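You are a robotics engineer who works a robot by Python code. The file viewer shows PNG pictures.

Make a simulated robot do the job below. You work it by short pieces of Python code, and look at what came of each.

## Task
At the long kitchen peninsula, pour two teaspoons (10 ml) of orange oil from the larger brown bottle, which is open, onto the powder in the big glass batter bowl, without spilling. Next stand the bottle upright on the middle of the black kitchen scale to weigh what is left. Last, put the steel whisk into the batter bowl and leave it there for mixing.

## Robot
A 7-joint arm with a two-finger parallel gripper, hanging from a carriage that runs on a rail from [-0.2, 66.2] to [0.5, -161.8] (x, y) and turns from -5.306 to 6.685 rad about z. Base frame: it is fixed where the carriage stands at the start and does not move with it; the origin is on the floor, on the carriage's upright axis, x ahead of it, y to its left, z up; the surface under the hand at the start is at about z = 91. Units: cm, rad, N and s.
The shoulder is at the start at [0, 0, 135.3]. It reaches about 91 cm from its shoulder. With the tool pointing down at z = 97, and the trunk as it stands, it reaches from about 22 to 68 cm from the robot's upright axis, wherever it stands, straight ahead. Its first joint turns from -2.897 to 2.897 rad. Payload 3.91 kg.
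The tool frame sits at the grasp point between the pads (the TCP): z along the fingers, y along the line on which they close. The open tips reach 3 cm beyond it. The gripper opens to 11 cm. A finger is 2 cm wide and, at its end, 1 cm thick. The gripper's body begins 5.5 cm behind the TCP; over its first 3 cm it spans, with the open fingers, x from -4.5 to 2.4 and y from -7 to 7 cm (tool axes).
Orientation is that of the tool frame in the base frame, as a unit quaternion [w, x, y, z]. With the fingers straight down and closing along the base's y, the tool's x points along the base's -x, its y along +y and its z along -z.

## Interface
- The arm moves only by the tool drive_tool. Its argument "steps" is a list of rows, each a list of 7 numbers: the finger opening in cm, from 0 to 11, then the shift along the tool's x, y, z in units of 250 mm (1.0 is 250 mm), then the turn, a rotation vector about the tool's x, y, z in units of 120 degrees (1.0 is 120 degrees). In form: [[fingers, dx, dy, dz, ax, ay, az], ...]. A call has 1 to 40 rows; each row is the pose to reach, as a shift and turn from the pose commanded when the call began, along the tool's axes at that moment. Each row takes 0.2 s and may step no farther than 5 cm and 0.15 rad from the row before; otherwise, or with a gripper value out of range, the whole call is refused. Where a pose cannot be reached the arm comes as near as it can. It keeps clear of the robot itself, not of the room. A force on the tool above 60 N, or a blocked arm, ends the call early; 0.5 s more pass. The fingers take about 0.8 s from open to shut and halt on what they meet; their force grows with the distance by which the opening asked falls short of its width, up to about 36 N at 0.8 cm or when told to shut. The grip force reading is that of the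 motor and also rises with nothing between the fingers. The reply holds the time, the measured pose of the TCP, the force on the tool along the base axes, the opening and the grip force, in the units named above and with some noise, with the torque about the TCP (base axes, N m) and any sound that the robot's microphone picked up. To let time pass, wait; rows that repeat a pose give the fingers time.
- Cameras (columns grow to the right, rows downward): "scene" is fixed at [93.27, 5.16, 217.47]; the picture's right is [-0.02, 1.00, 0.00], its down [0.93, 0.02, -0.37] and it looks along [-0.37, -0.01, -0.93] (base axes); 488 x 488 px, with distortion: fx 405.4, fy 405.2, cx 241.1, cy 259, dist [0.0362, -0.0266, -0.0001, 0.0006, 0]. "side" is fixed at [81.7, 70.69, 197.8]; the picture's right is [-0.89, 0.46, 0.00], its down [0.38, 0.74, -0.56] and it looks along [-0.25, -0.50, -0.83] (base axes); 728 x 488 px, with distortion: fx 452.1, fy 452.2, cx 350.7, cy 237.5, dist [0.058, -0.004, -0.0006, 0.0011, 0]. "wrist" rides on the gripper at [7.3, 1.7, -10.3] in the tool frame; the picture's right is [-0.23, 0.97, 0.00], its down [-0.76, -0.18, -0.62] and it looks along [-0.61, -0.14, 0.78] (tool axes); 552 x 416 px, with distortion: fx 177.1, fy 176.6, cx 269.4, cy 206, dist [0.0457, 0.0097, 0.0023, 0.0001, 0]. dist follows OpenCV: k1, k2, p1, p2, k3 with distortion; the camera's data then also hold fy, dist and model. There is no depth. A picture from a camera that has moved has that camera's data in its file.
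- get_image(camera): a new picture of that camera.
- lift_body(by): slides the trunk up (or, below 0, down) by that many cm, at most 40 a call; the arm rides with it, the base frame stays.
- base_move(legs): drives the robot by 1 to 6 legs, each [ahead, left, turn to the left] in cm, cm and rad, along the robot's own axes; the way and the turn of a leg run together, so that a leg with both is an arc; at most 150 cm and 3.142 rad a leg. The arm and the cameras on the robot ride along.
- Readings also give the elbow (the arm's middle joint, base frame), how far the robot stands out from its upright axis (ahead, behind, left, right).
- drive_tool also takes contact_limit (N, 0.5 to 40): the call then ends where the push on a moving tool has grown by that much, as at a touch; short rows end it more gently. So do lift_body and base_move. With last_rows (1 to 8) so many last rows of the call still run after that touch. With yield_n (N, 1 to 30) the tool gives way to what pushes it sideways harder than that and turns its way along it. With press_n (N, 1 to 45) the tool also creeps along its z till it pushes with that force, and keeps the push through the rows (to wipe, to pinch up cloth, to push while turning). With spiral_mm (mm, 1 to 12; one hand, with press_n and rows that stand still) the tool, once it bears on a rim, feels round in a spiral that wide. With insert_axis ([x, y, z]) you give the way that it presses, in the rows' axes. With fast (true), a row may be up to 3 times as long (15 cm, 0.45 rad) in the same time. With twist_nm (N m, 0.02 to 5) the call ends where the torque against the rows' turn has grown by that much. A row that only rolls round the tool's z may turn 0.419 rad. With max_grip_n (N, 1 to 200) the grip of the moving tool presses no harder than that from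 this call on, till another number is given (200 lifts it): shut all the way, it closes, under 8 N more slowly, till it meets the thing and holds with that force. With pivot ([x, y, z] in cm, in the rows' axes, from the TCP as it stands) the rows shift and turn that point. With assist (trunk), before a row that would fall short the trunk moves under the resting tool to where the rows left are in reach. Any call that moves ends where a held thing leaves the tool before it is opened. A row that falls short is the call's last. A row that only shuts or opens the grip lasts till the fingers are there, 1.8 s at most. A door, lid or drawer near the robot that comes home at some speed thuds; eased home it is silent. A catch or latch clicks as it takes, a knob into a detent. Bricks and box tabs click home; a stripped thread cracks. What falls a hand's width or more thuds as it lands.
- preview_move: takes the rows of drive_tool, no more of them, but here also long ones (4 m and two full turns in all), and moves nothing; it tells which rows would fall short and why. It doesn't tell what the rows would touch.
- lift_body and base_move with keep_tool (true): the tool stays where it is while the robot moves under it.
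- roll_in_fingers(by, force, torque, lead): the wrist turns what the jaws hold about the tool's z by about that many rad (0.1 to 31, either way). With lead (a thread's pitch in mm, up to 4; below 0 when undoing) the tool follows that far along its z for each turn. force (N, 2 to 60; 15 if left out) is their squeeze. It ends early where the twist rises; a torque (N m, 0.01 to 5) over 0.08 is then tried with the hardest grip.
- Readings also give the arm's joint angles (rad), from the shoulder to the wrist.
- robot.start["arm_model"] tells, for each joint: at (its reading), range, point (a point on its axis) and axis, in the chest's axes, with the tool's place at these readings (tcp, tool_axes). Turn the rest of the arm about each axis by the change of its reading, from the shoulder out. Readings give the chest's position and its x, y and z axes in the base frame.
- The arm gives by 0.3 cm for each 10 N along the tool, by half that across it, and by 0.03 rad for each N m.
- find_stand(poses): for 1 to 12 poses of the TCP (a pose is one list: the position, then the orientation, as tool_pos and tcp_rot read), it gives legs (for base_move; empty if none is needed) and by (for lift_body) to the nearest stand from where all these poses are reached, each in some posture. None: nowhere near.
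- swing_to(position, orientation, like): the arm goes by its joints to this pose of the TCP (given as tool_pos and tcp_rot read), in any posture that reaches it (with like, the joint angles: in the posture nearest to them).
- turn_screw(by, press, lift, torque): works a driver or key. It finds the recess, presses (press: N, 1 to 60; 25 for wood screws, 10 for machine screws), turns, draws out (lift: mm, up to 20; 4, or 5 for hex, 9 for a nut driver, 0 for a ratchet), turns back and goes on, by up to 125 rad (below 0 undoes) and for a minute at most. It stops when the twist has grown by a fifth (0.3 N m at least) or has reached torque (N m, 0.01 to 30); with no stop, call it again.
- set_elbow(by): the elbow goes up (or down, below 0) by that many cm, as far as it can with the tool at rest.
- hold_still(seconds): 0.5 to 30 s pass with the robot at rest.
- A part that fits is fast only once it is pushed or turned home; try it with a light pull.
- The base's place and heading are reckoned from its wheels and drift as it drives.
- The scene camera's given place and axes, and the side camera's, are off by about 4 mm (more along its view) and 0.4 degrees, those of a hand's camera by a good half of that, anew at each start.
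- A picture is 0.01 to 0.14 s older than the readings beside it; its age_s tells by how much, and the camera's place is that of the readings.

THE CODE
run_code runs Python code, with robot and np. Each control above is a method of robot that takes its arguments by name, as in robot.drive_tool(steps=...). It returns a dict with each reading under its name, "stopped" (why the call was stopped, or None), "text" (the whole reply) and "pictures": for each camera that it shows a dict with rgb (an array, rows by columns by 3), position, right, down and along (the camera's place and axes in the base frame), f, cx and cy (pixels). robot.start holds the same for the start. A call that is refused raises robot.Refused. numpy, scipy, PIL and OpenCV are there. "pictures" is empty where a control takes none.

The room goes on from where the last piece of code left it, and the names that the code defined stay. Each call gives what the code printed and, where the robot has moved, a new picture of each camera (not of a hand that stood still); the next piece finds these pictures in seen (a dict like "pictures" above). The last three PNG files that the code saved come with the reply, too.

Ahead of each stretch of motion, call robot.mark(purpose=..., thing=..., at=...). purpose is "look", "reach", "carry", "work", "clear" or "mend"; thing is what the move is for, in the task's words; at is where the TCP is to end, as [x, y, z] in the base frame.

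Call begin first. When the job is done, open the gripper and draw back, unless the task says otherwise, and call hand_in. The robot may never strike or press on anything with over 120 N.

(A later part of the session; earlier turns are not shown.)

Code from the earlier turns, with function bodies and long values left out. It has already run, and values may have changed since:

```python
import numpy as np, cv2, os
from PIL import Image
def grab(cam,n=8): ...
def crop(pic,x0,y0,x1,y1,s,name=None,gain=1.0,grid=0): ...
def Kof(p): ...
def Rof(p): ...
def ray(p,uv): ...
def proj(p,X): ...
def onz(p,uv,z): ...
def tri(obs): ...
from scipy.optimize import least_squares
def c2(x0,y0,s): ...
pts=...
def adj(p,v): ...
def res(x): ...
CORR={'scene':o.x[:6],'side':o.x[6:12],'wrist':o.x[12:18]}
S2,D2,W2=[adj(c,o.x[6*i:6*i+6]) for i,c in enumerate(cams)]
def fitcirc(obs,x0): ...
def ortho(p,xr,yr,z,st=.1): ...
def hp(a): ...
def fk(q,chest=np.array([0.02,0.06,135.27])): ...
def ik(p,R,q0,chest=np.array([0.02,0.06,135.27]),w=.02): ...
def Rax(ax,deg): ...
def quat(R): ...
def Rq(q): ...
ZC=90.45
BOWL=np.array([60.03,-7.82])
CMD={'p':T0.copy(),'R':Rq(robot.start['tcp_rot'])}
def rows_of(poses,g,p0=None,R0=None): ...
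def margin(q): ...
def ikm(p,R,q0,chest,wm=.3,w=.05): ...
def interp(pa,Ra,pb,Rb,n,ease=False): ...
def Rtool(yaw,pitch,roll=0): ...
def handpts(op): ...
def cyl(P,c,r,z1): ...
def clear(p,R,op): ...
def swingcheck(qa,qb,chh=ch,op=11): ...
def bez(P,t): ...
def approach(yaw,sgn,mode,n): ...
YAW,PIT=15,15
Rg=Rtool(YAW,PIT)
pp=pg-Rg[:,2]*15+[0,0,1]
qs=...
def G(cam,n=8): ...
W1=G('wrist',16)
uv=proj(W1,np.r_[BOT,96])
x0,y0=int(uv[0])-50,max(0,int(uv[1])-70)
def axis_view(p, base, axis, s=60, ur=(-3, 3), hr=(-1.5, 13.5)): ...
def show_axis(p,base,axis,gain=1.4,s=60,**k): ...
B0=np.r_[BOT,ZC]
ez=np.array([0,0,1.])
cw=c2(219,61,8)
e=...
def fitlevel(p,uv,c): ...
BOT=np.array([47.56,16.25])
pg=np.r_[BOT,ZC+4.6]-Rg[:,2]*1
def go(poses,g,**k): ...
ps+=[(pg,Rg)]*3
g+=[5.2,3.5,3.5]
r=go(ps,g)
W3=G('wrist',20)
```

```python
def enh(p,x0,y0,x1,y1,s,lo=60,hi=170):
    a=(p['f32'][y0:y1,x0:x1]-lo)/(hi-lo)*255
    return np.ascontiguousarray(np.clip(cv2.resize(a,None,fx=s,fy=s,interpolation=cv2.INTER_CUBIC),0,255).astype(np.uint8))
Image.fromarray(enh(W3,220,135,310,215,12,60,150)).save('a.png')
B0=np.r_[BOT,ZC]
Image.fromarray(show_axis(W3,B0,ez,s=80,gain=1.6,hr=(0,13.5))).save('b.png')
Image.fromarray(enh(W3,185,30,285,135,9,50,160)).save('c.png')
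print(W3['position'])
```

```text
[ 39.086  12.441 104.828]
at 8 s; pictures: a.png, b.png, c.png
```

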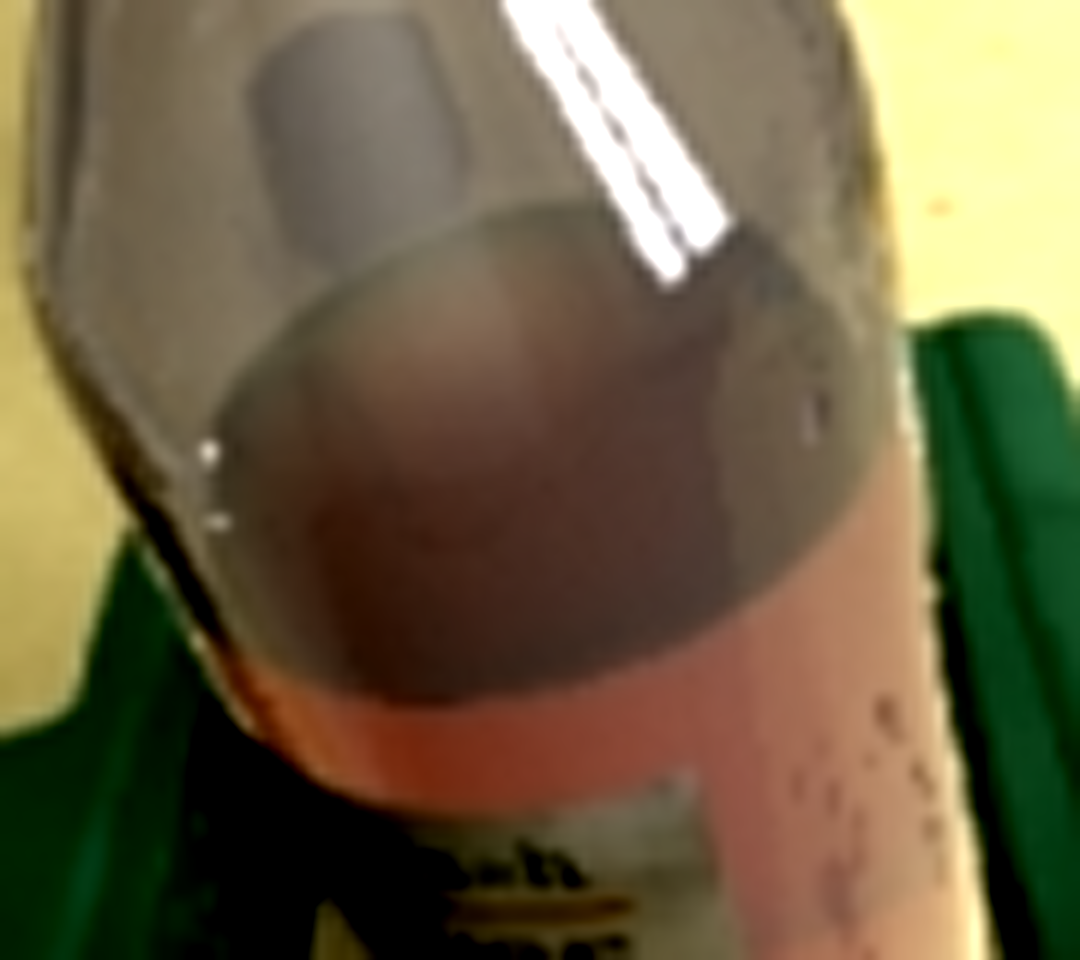

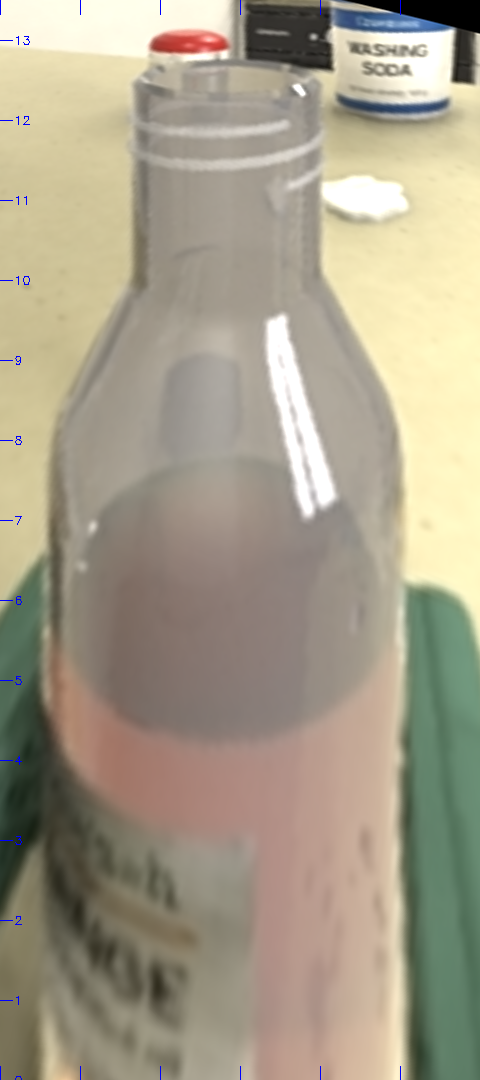

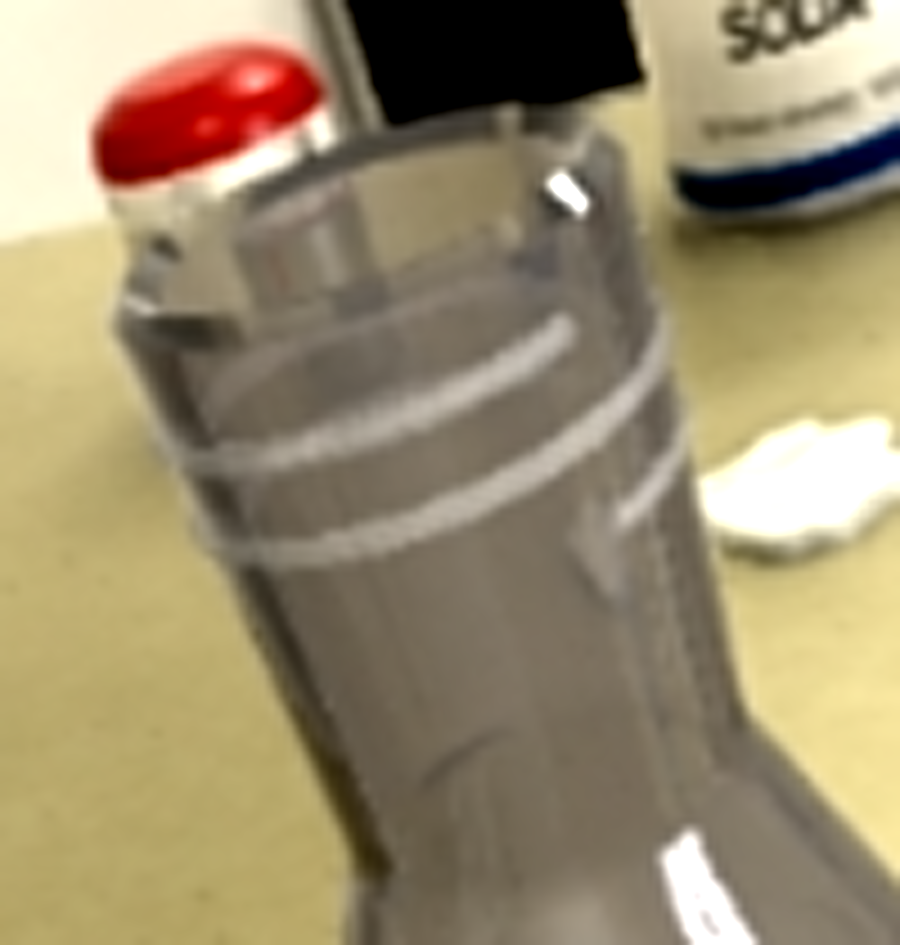

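```python
ca=c2(220,135,12)
far=[ca(*p) for p in [(215,440),(250,375),(310,315),(400,250),(480,215),(570,201),(760,232),(820,295),(855,360)]]
near=[ca(*p) for p in [(245,650),(300,685),(380,705),(460,705),(560,688),(660,655),(750,602),(830,530),(880,460)]]
def silh(p,base,hs,ur=(-3,3)):
    im,us,H=axis_view(p,base,ez,100,ur=ur); out=[]
    for h in hs:
        i=np.argmin(abs(H-h)); row=im[i-8:i+9].mean(0); y=row[:,1]-row[:,2]*0.0; g=np.gradient(cv2.GaussianBlur(y[None],(0,0),2)[0])
        n=len(us)//2; a=np.argmin(g[:n]); b=n+np.argmax(g[n:]); out.append((h,us[a],us[b],(us[b]-us[a])/2,(us[a]+us[b])/2))
    return np.array(out)
print(silh(W3,B0,[6.6,7,7.5,8,8.5,9,9.5,10,10.3,10.6,11]))
print(silh(W1,B0,[1,2,3,6.2,8.3,8.5,9,9.5,10,10.3,11.8]))
v=B0-W3['position']; v[2]=0; d0=np.linalg.norm(v); v/=d0; u=np.cross(v,ez)
for dd in (0,-.1,-.2,-.3):
    def rr(x): return np.linalg.norm(onz(W3,np.array(far+near),x[0])[:,:2]-(B0+v*dd+u*x[2])[:2],axis=1)-x[1]
    o=least_squares(rr,[97,2,0]); print(dd,d0+dd,o.x-[ZC,0,0],o.fun.round(2))
```

```text
[[ 6.6   -2.38   2.04   2.21  -0.17 ]
 [ 7.    -2.4    2.05   2.225 -0.175]
 [ 7.5   -2.4    0.68   1.54  -0.86 ]
 [ 8.    -2.36   0.57   1.465 -0.895]
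 [ 8.5   -2.15   0.46   1.305 -0.845]
 [ 9.    -1.96   0.35   1.155 -0.805]
 [ 9.5   -1.66   0.34   1.    -0.66 ]
 [10.    -1.37   1.06   1.215 -0.155]
 [10.3   -1.34   1.     1.17  -0.17 ]
 [10.6   -1.34   1.01   1.175 -0.165]
 [11.    -1.35   1.01   1.18  -0.17 ]]
[[ 1.    -2.09   2.05   2.07  -0.02 ]
 [ 2.    -0.5    2.04   1.27   0.77 ]
 [ 3.    -1.64   2.19   1.915  0.275]
 [ 6.2   -2.1    2.1    2.1   -0.   ]
 [ 8.3   -2.14   0.86   1.5   -0.64 ]
 [ 8.5   -2.08   0.81   1.445 -0.635]
 [ 9.    -1.83   0.72   1.275 -0.555]
 [ 9.5   -1.56   1.53   1.545 -0.015]
 [10.    -1.27   1.24   1.255 -0.015]
 [10.3   -1.2    1.15   1.175 -0.025]
 [11.8   -1.17   1.15   1.16  -0.01 ]]
0 9.290545299344249 [ 6.356  1.986 -0.197] [-0.07 -0.05 -0.04  0.04  0.09  0.05  0.   -0.1  -0.08  0.04  0.04  0.02 -0.01 -0.03 -0.02 -0.01  0.03  0.1 ]
-0.1 9.19054529934425 [ 6.442  1.965 -0.195] [-0.07 -0.04 -0.04  0.04  0.08  0.05  0.   -0.1  -0.08  0.03  0.04  0.02 -0.01 -0.03 -0.02 -0.01  0.03  0.1 ]
-0.2 9.09054529934425 [ 6.529  1.943 -0.193] [-0.07 -0.04 -0.04  0.04  0.08  0.05  0.   -0.1  -0.08  0.03  0.04  0.02 -0.01 -0.03 -0.02 -0.01  0.03  0.1 ]
-0.3 8.990545299344248 [ 6.615  1.922 -0.191] [-0.07 -0.04 -0.04  0.03  0.08  0.05  0.   -0.09 -0.08  0.03  0.04  0.02 -0.01 -0.03 -0.02 -0.01  0.03  0.1 ]
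at 8 s; pictures: none, as the robot has not moved
```

```python
from scipy.optimize import brentq
RI,RN,HT,HB=1.97,0.97,12.55,0.35
PROF=lambda h,RI=RI,RN=RN: np.interp(h,[0,7.7,8.4,10.1,HT],[RI,RI,RI-.14,RN,RN])
hh=np.linspace(HB,HT,600); dh=hh[1]-hh[0]
def vol(c,th,RI=RI,RN=RN):
    # liquid under the plane  h*cos(th)+w*sin(th)=c, w across the bottle, upward
    r=PROF(hh,RI,RN); th=np.radians(max(th,1e-3)); w=np.clip((c-hh*np.cos(th))/np.sin(th)/r,-1,1)
    return np.sum(r*r*(np.arcsin(w)+np.pi/2+w*np.sqrt(1-w*w)))*dh
def clip_(th,RN=RN): return HT*np.cos(np.radians(th))-RN*np.sin(np.radians(th))
def cap(th,RI=RI,RN=RN): return vol(clip_(th,RN),th,RI,RN)
V0=vol(6.53,0); print('V0',V0)
for th in np.arange(72,85,1.): print(th,round(cap(th),1),round(V0-cap(th),1))
aT=Rg.T@ez; bT=Rg.T@(np.r_[BOT,ZC]-pg); mT=bT+aT*HT; print(aT,bT,mT)
def roll_for(th,pit=15): return -np.degrees(np.arccos((np.cos(np.radians(th))-np.sin(np.radians(pit))*np.sin(np.radians(15)))/(np.cos(np.radians(pit))*np.cos(np.radians(15)))))
YP=-5
def pourpose(th):
    R=Rtool(YP,15,roll_for(th)); return PP.copy(),R
R80=Rtool(YP,15,roll_for(80)); d=R80@aT; d[2]=0; d/=np.linalg.norm(d)
PP=np.r_[BOWL,0]-d*0.8-R80@mT; PP[2]=110.2; print('PP',PP,'mouth',PP+R80@mT)
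def botpts():
    return np.array([bT+aT*h+r*(np.cos(a)*np.array([0,1,0])+np.sin(a)*np.cross(aT,[0,1,0])) for h,r in [(0,2.15),(2,2.15),(4,2.15),(6,2.15),(8,2.15),(10,1.2),(12.5,1.2)] for a in np.arange(0,6.28,.4)])
def clr2(p,R,op=4.2):
    P=np.r_[handpts(op),botpts()]@R.T+p
    return round(min(cyl(P,BOWL,10.1,104.1),cyl(P,np.array([63,5.]),3.5,104.1),cyl(P,np.array([57,-17.]),3,104.3)),1),round(cyl(P,np.array([47.4,-20.2]),3.8,102.2),1)
n=32; path=[]
for t in np.arange(1,n+1)/n:
    s=t*t*(3-2*t)
    p=bez([pg,pg+[0,0,20],np.array([50,10,113.]),np.array([58,-8,111.5]),PP],s)
    k=np.clip((t-.35)/.65,0,1); k=k*k*(3-2*k)
    path.append((p,Rtool(YAW+(YP-YAW)*s,15,roll_for(68)*k)))
for p,R in path[::2]+[pourpose(68),pourpose(82)]: print(p,round(np.degrees(np.arccos((R@aT)[2].clip(-1,1)))),clr2(p,R),p+R@mT)
print(robot.preview_move(steps=rows_of(path+[pourpose(76),pourpose(84)],3.5))['text'])
```

```text
V0 75.48991161844658
72.0 95.7 -20.2
73.0 93.4 -17.9
74.0 90.9 -15.4
75.0 88.0 -12.5
76.0 84.7 -9.2
77.0 80.8 -5.3
78.0 76.6 -1.1
79.0 72.2 3.3
80.0 67.5 8.0
81.0 62.8 12.7
82.0 58.0 17.5
83.0 53.1 22.4
84.0 48.2 27.3
[ 0.966  0.    -0.259] [-4.443 -0.     2.191] [ 7.679 -0.    -1.058]
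PP [ 60.268 -16.281 110.2  ] mouth [ 60.141  -8.612 111.322]
[46.627 16.    95.537] 0 (np.float64(11.8), np.float64(25.4)) [ 47.56   16.249 103.228]
[46.639 15.978 97.206] 0 (np.float64(11.8), np.float64(25.4)) [ 47.575  16.22  104.897]
[ 46.715  15.839 100.007] 0 (np.float64(11.6), np.float64(25.4)) [ 47.654  16.067 107.698]
[ 46.938  15.421 103.271] 0 (np.float64(11.2), np.float64(25.1)) [ 47.881  15.631 110.962]
[ 47.399  14.528 106.388] 0 (np.float64(10.7), np.float64(24.5)) [ 48.347  14.715 114.079]
[ 48.176  12.977 108.929] 0 (np.float64(9.9), np.float64(23.5)) [ 49.128  13.137 116.62 ]
[ 49.304  10.649 110.693] 1 (np.float64(8.5), np.float64(21.9)) [ 50.233  10.979 118.381]
[ 50.76    7.542 111.679] 6 (np.float64(5.7), np.float64(19.5)) [ 51.623   8.468 119.327]
[ 52.46    3.79  112.029] 13 (np.float64(3.5), np.float64(16.9)) [ 53.243   5.634 119.517]
[ 54.263  -0.339 111.945] 22 (np.float64(2.5), np.float64(14.7)) [ 54.965   2.615 119.077]
[ 56.002  -4.494 111.628] 31 (np.float64(2.2), np.float64(11.6)) [ 56.626  -0.383 118.17 ]
[ 57.521  -8.311 111.232] 41 (np.float64(2.0), np.float64(9.3)) [ 58.069  -3.135 116.977]
[ 58.712 -11.497 110.855] 50 (np.float64(1.9), np.float64(7.5)) [ 59.18   -5.452 115.685]
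[ 59.536 -13.881 110.547] 58 (np.float64(1.7), np.float64(6.2)) [ 59.924  -7.212 114.478]
[ 60.023 -15.428 110.329] 64 (np.float64(1.4), np.float64(4.8)) [ 60.341  -8.375 113.53 ]
[ 60.241 -16.186 110.215] 68 (np.float64(1.4), np.float64(4.3)) [ 60.515  -8.954 112.992]
[ 60.268 -16.281 110.2  ] 68 (np.float64(1.4), np.float64(4.3)) [ 60.535  -9.027 112.919]
[ 60.268 -16.281 110.2  ] 82 (np.float64(1.6), np.float64(4.2)) [ 60.07   -8.579 111.048]
every row is in reach
at 8 s; pictures: scene, wrist, side
```

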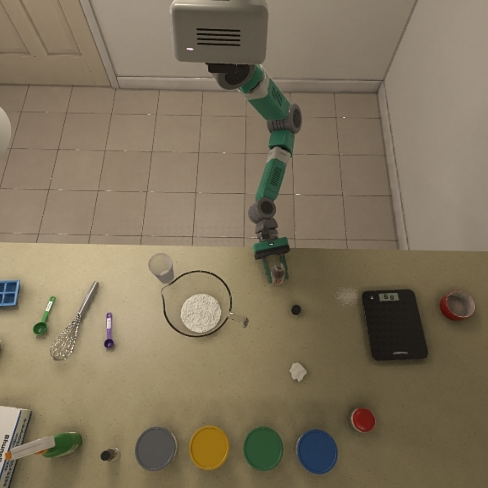

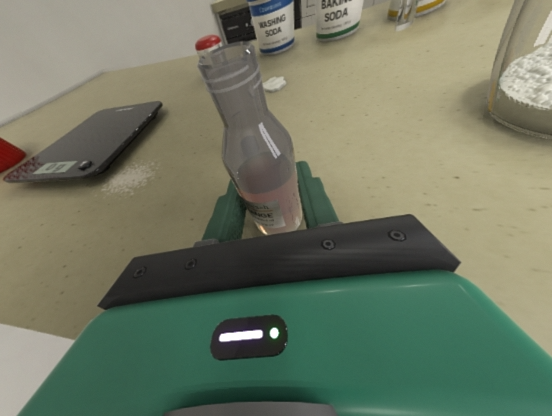

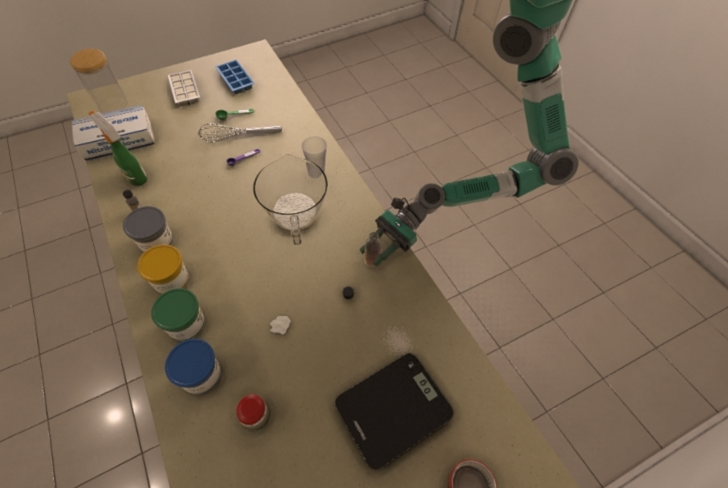

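```python
path=[]
for t in np.arange(1,n+1)/n:
    s=t*t*(3-2*t)
    p=bez([pg,pg+[0,0,21],np.array([50,10,114.]),np.array([58,-8,112]),PP],s)
    k=np.clip((t-.35)/.65,0,1); k=k*k*(3-2*k)
    path.append((p,Rtool(YAW+(YP-YAW)*s,15,roll_for(65)*k)))
robot.mark(purpose='carry',thing='larger brown bottle, to the batter bowl',at=[float(v) for v in PP])
r=go(path,3.5); print(r['text'])
def tilt(r): return np.degrees(np.arccos((Rq(r['tcp_rot'])@aT)[2]/np.linalg.norm(Rq(r['tcp_rot'])@aT)))
print(tilt(r)); r65=r
W65=G('wrist',16); S65=G('scene',8); D65=G('side',8)
crop(W65,170,20,350,240,5,'a.png',1.3,10)
```

```text
clock: 15.1
tool_pos: [60.3, -16.27, 110.15]
tcp_rot: [0.362, 0.678, 0.41, 0.491]
force: [0.0, 0.0, -1.8]
torque: [0.04, -0.01, -0.01]
width: 4.18
grasp_force: 28.9
joint angles: [2.552, -0.431, -1.979, 1.876, 0.361, -0.946, 1.227]
elbow: [15.41, 6.13, 103.31]
joints allow a turn about the tool's z of: [2.618, -4.363]
trunk travel left (down, up): [-27.5, 30.5]
robot x, y, heading: [-0.02, 0.21, -0.003]
stands out: [64.0, 9.8, 13.3, 20.7]
chest position: [0.01, 0.07, 135.32]
chest axes: [[1.0, 0.0, -0.0001], [0.0, 1.0, 0.0001], [0.0001, -0.0001, 1.0]]
65.00166001919854
at 15 s; pictures: scene, wrist, side, a.png
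```

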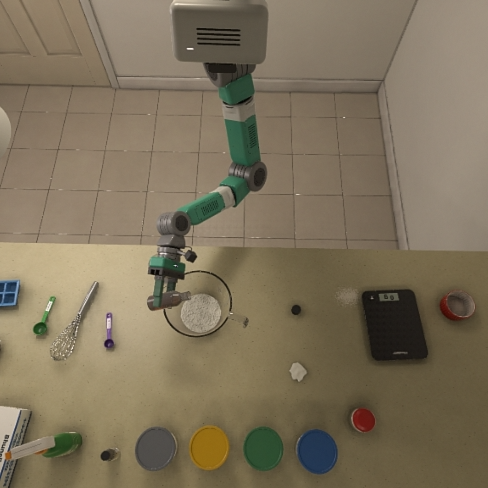

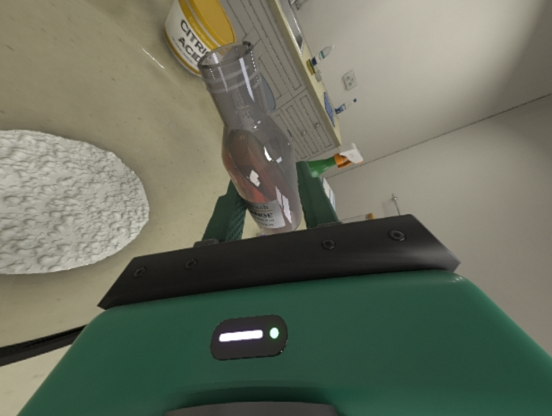

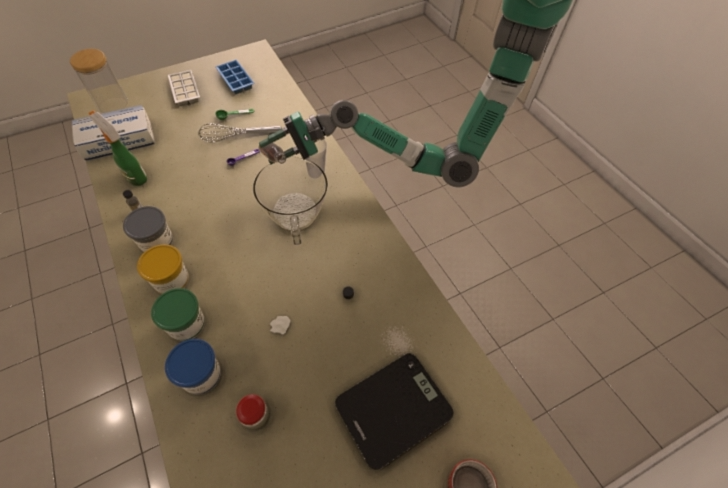

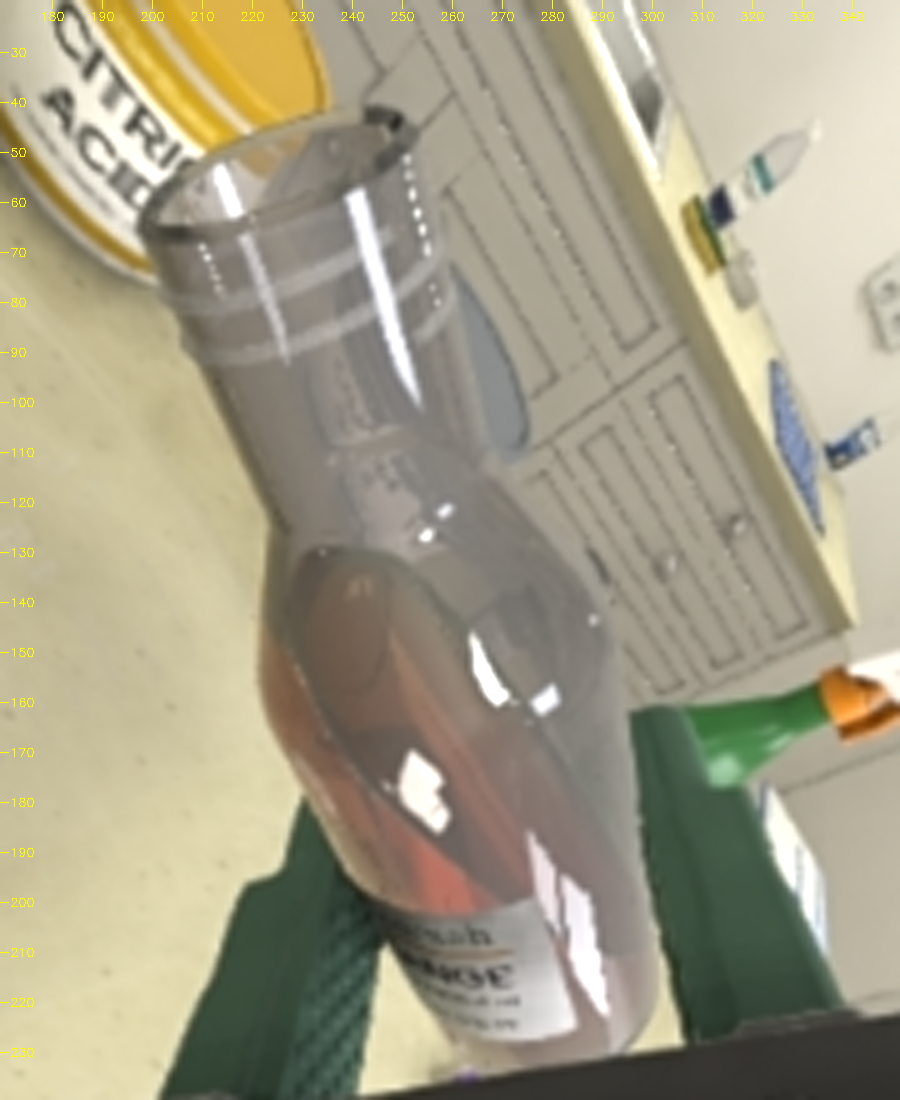

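```python
Bfit=B0+v*(-.2)+u*(-.18)
Rc3=Rof(W3); bC=Rc3@(Bfit-W3['position']); aC=Rc3@ez
def bframe(p):
    Rc=Rof(p); b=p['position']+Rc.T@bC; a=Rc.T@aC; w=ez-a*(a@ez); 
    if np.linalg.norm(w)<1e-3: w=np.array([0,1.,0])-a*a[1]
    w/=np.linalg.norm(w); return b,a,w,np.cross(a,w),np.degrees(np.arccos(np.clip(a[2],-1,1)))
def contour(p,V=None,c=None):
    b,a,w,s,th=bframe(p); t=np.radians(max(th,1e-3))
    if c is None: c=brentq(lambda c:vol(c,th)-V,-2,13)
    out=[]
    if th<10:
        for ph in np.linspace(0,6.283,80): out.append(b+a*((c-RI*np.cos(ph)*np.sin(t))/np.cos(t))+RI*(w*np.cos(ph)+s*np.sin(ph)))
        return np.array(out),c
    for h in np.linspace(HB,HT,400):
        r=PROF(h); ww=(c-h*np.cos(t))/np.sin(t)
        if abs(ww)<=r:
            for sg in (1,-1): out.append(b+a*h+w*ww+sg*s*np.sqrt(r*r-ww*ww))
    return np.array(out),c
def overlay(p,Vs,box=(190,35,310,235),s=5,lo=50,hi=170,step=8):
    im=enh(p,*box,s,lo,hi); raw=im.copy()
    for V,col in zip(Vs,[(0,255,0),(0,200,255),(255,255,0)]):
        X,c=contour(p,V)
        for uv in proj(p,X)[np.arange(len(X))//2%(step if len(X)>100 else 1)==0]: cv2.circle(im,(int((uv[0]-box[0]+.5)*s),int((uv[1]-box[1]+.5)*s)),1,col,-1)
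    b,a,w,sd,th=bframe(p)
    for rr_ in (RN,1.15):
      for ph in np.arange(0,6.28,.2):
        uv=proj(p,b+a*HT+rr_*(w*np.cos(ph)+sd*np.sin(ph))); cv2.circle(im,(int((uv[0]-box[0]+.5)*s),int((uv[1]-box[1]+.5)*s)),1,(255,0,255),-1)
    return np.hstack([raw,im])
print(bframe(W65)[4])
Image.fromarray(overlay(W65,[V0,V0-10])).save('a.png')
```

```text
64.9369408502097
at 15 s; pictures: a.png
```

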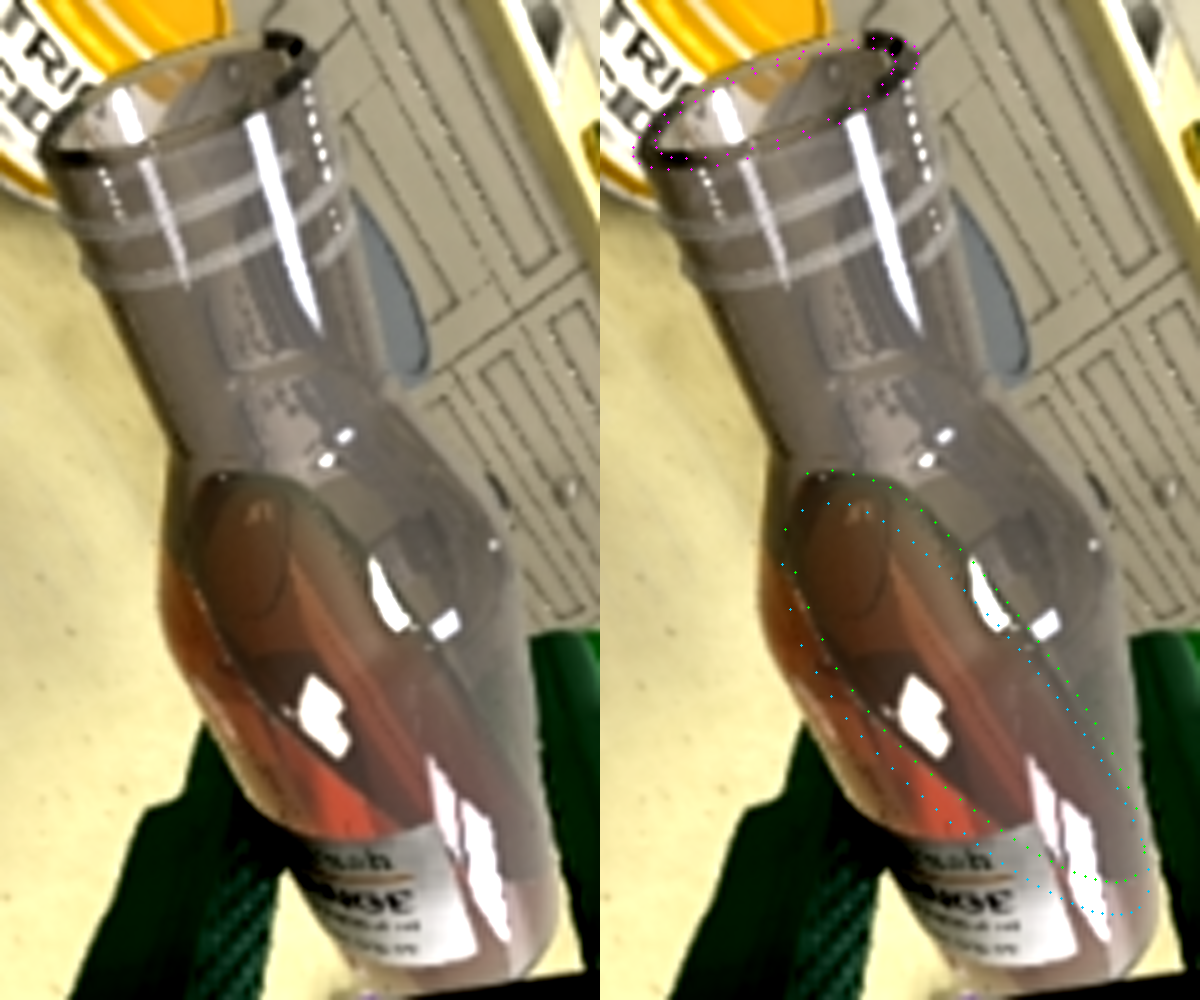

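```python
TH={'now':65.}
def tilt_to(th,n,hold=0):
    ts=np.arange(1,n+1)/n; ts=ts*ts*(3-2*ts)
    ps=[pourpose(TH['now']+(th-TH['now'])*t) for t in ts]+[pourpose(th)]*hold
    r=go(ps,3.5); TH['now']=th; return r
robot.mark(purpose='work',thing='pour orange oil onto the powder in the batter bowl',at=[float(v) for v in PP])
r=tilt_to(77,9); print(r['text'],tilt(r))
W77=G('wrist',12); print(bframe(W77)[4])
Image.fromarray(overlay(W77,[V0,V0-10])).save('a.png')
```

```text
clock: 17.1
tool_pos: [60.22, -16.34, 110.15]
tcp_rot: [0.412, 0.628, 0.485, 0.449]
force: [0.3, 0.6, -1.4]
torque: [-0.03, 0.03, 0.0]
width: 4.18
grasp_force: 28.8
joint angles: [2.559, -0.429, -1.984, 1.88, 0.365, -0.955, 1.009]
elbow: [15.45, 6.05, 103.46]
joints allow a turn about the tool's z of: [2.793, -4.189]
trunk travel left (down, up): [-27.5, 30.5]
robot x, y, heading: [-0.02, 0.21, -0.003]
stands out: [64.0, 9.8, 13.2, 20.8]
chest position: [0.01, 0.05, 135.24]
chest axes: [[1.0, 0.0, -0.0002], [0.0, 1.0, -0.0001], [0.0002, 0.0001, 1.0]] 76.97747184089805
76.69262746600916
at 18 s; pictures: scene, wrist, side, a.png
```

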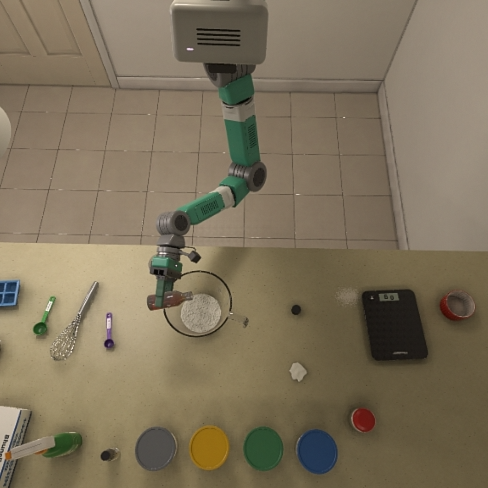

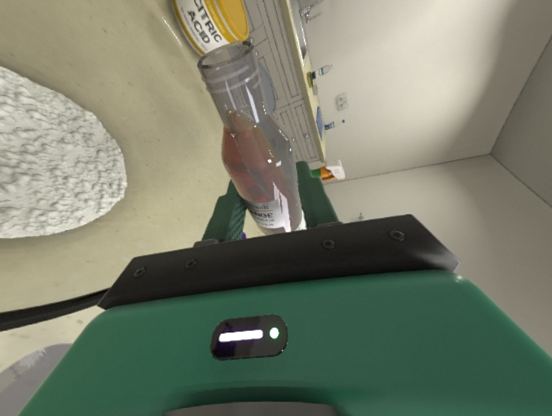

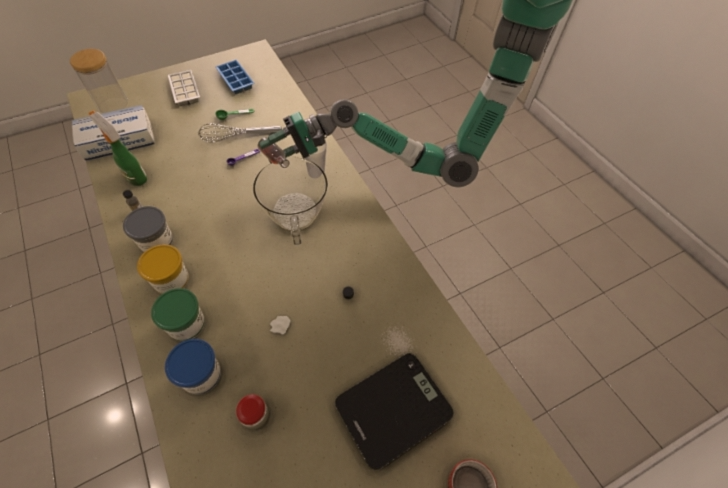

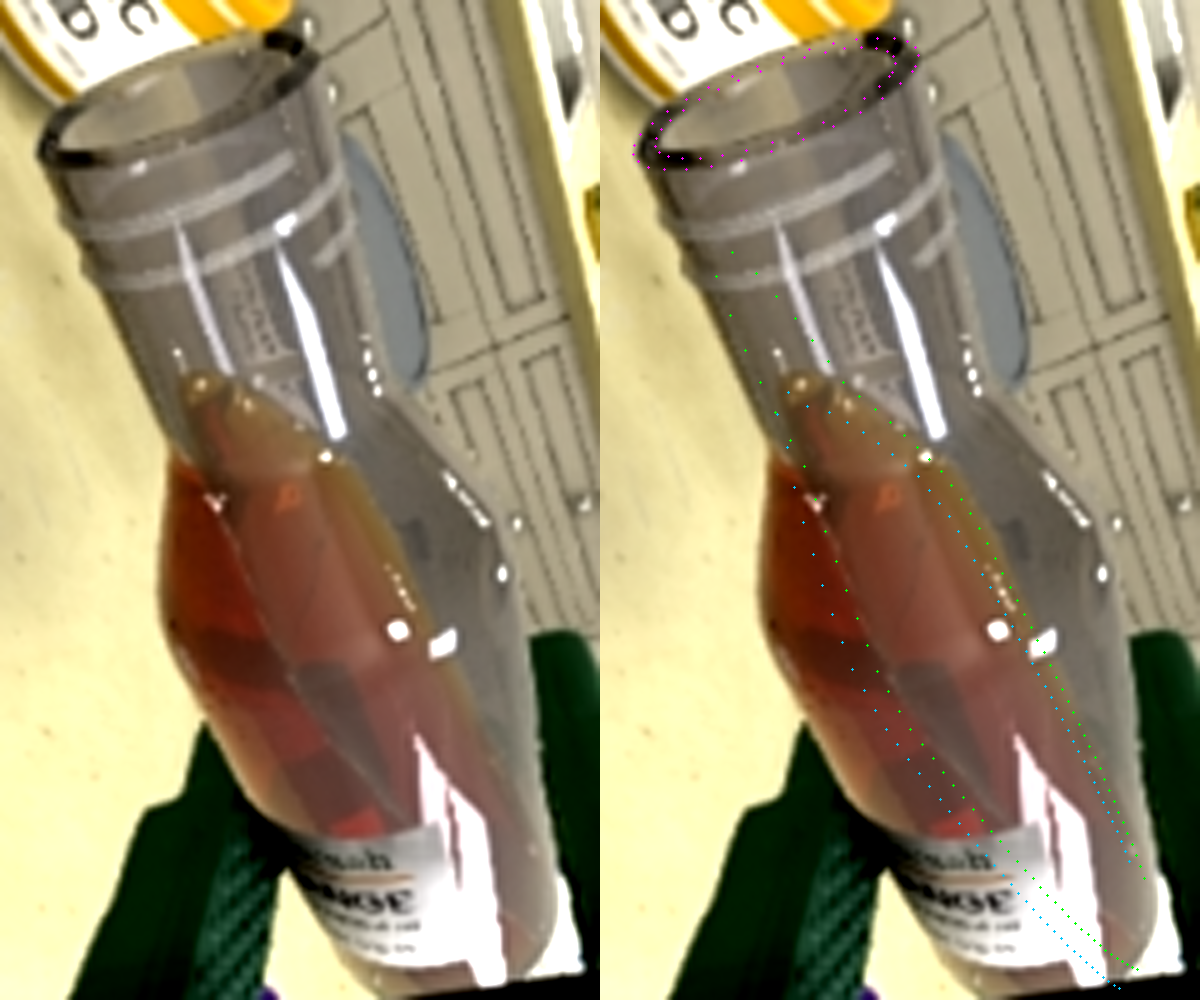

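```python
def snap(cam='wrist'):
    r=robot.get_image(camera=cam); p=dict(r['pictures'][cam]); p['f32']=p['rgb'].astype(np.float32); p['t']=r.get('clock'); return adj(p,CORR[cam])
r=tilt_to(79.5,5); print(r['clock'],tilt(r))
seq=[snap()]
for i in range(2):
    r=robot.hold_still(seconds=1.0); seq.append(snap()); print(r['clock'],tilt(r))
Image.fromarray(np.vstack([crop(p,0,20,330,200,2,None,1.2) for p in seq])).save('a.png')
Image.fromarray(overlay(seq[-1],[V0,V0-10])).save('b.png')
```

```text
19.1 79.47644134929925
20.4 79.46828344365166
21.4 79.46828344365166
at 21 s; pictures: scene, wrist, side, a.png, b.png
```

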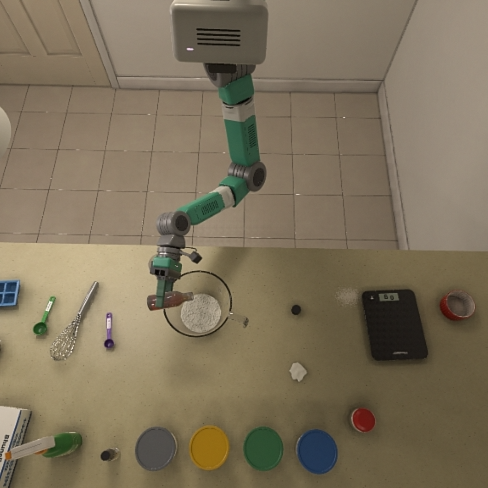

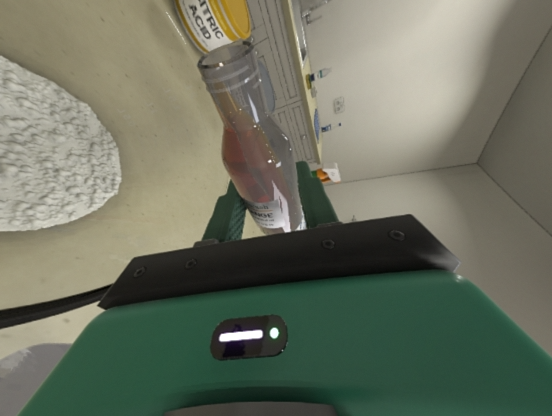

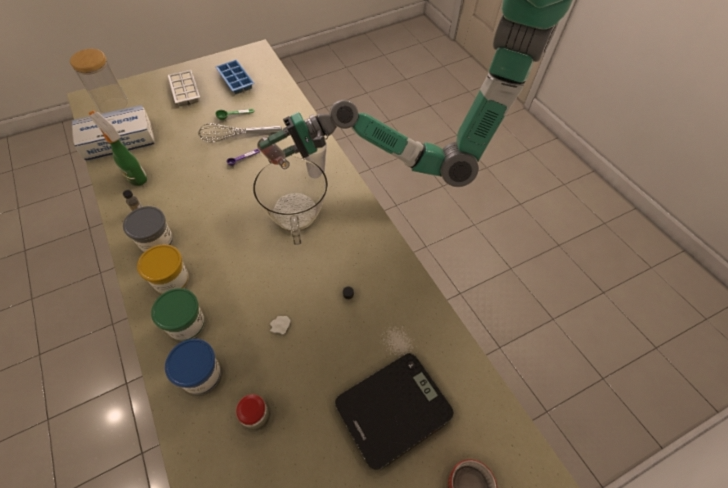

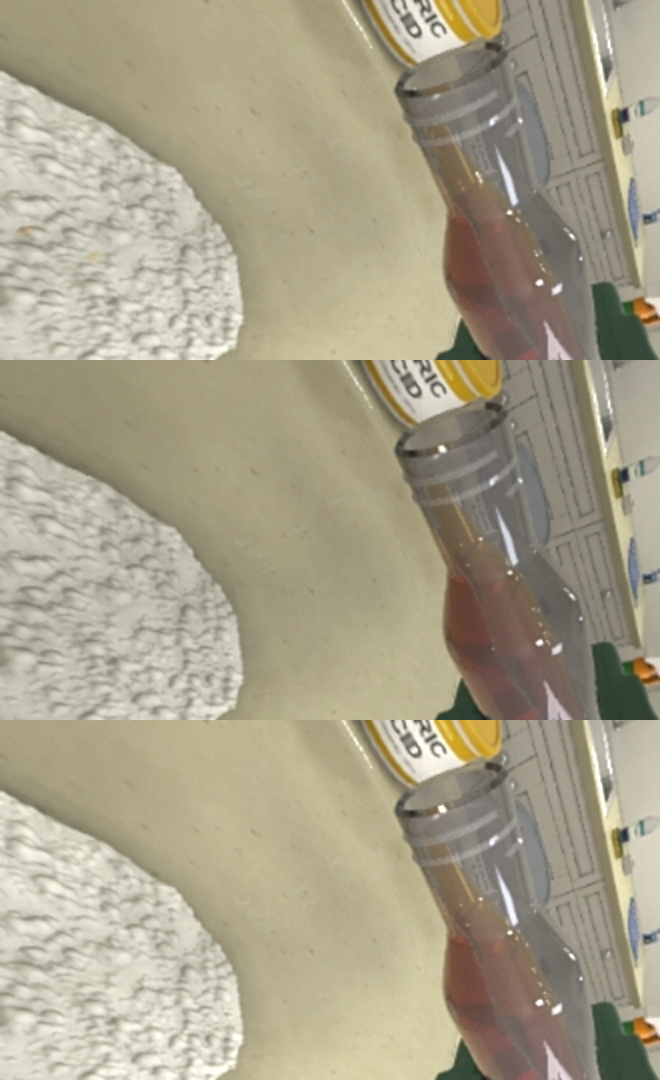

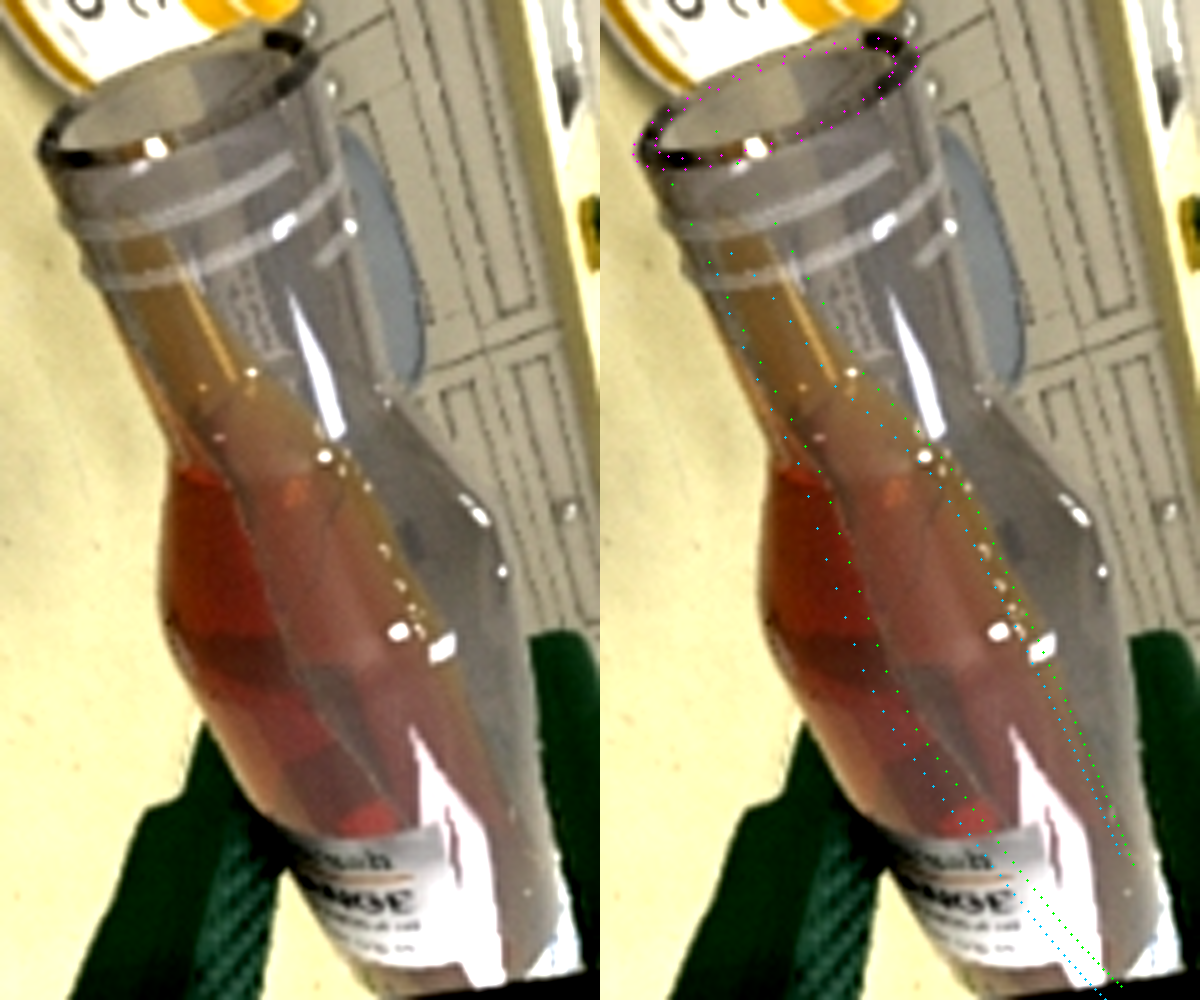

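```python
def unwrap(p,dV=(-20,10),hr=(5.2,10.0),side=-1,th_=None):
    b,a,w,s,th=bframe(p); t=np.radians(th)
    if s@(p['position']-b)<0: s=-s
    if side>0: s=-s
    Vs=np.arange(dV[1],dV[0],-.1); cs=np.linspace(-1,8,300); vv=np.array([vol(c,th) for c in cs]); c=np.interp(V0+Vs,vv,cs)
    hs=np.arange(*hr,.0125); Hh,C=np.meshgrid(hs,c); r=PROF(Hh); ww=np.clip((C-Hh*np.cos(t))/np.sin(t),-r,r)
    X=b+Hh[...,None]*a+ww[...,None]*w+np.sqrt(r*r-ww*ww)[...,None]*s
    uv=proj(p,X.reshape(-1,3)).astype(np.float32)
    return cv2.remap(p['f32'],uv[:,0].reshape(Hh.shape),uv[:,1].reshape(Hh.shape),cv2.INTER_CUBIC),Vs,hs
def showun(ps,lo=55,hi=150,**k):
    o=[]
    for p in ps:
        im,Vs,hs=unwrap(p,**k); im=np.ascontiguousarray(np.clip((im-lo)/(hi-lo)*255,0,255).astype(np.uint8))
        for V in range(int(Vs[-1]/5)*5,int(Vs[0])+1,5):
            Y=int((Vs[0]-V)*10); 
            for X in range(0,im.shape[1],24): cv2.line(im,(X,Y),(X+3,Y),(0,255,255),1)
            cv2.putText(im,str(V),(2,Y-2),0,.4,(0,255,255),1)
        o.append(im)
    while len(o)%3: o.append(np.zeros_like(o[0]))
    return np.vstack([np.hstack(o[i:i+3]) for i in range(0,len(o),3)])
W795=G('wrist',12)
Image.fromarray(showun([W65,W77,W795,seq[0],seq[1],seq[2]],dV=(-15,15))).save('a.png')
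print([round(bframe(p)[4],2) for p in [W65,W77,W795]+seq])
```

```text
[np.float64(64.94), np.float64(76.69), np.float64(79.18), np.float64(79.19), np.float64(79.18), np.float64(79.18)]
at 21 s; pictures: a.png
```

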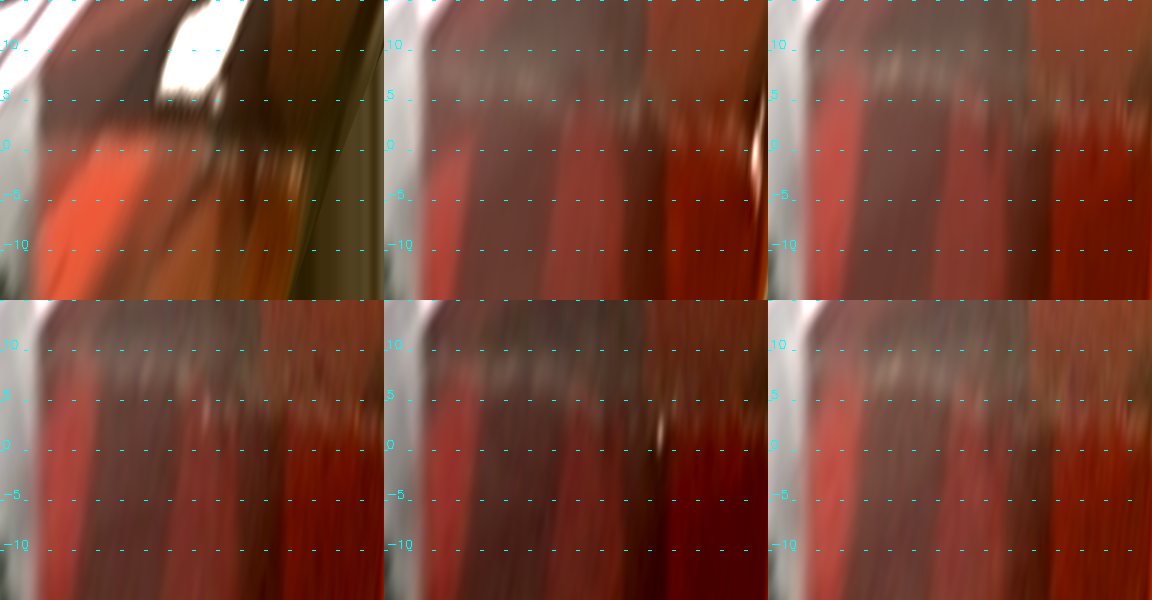

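```python
r=tilt_to(80.6,3); print(r['clock'],tilt(r))
seq2=[snap()]
for i in range(3):
    r=robot.hold_still(seconds=0.8); seq2.append(snap()); print(r['clock'],tilt(r))
ims=[crop(p,0,20,300,220,2,None,1.2) for p in seq2]
Image.fromarray(np.vstack([np.hstack(ims[:2]),np.hstack(ims[2:])])).save('a.png')
Image.fromarray(showun([W795]+seq2,dV=(-15,15))).save('b.png')
```

```text
22.2 80.50840333133218
23.2 80.3837166759854
24.3 80.3837166759854
25.1 80.3837166759854
at 25 s; pictures: scene, wrist, side, a.png, b.png
```

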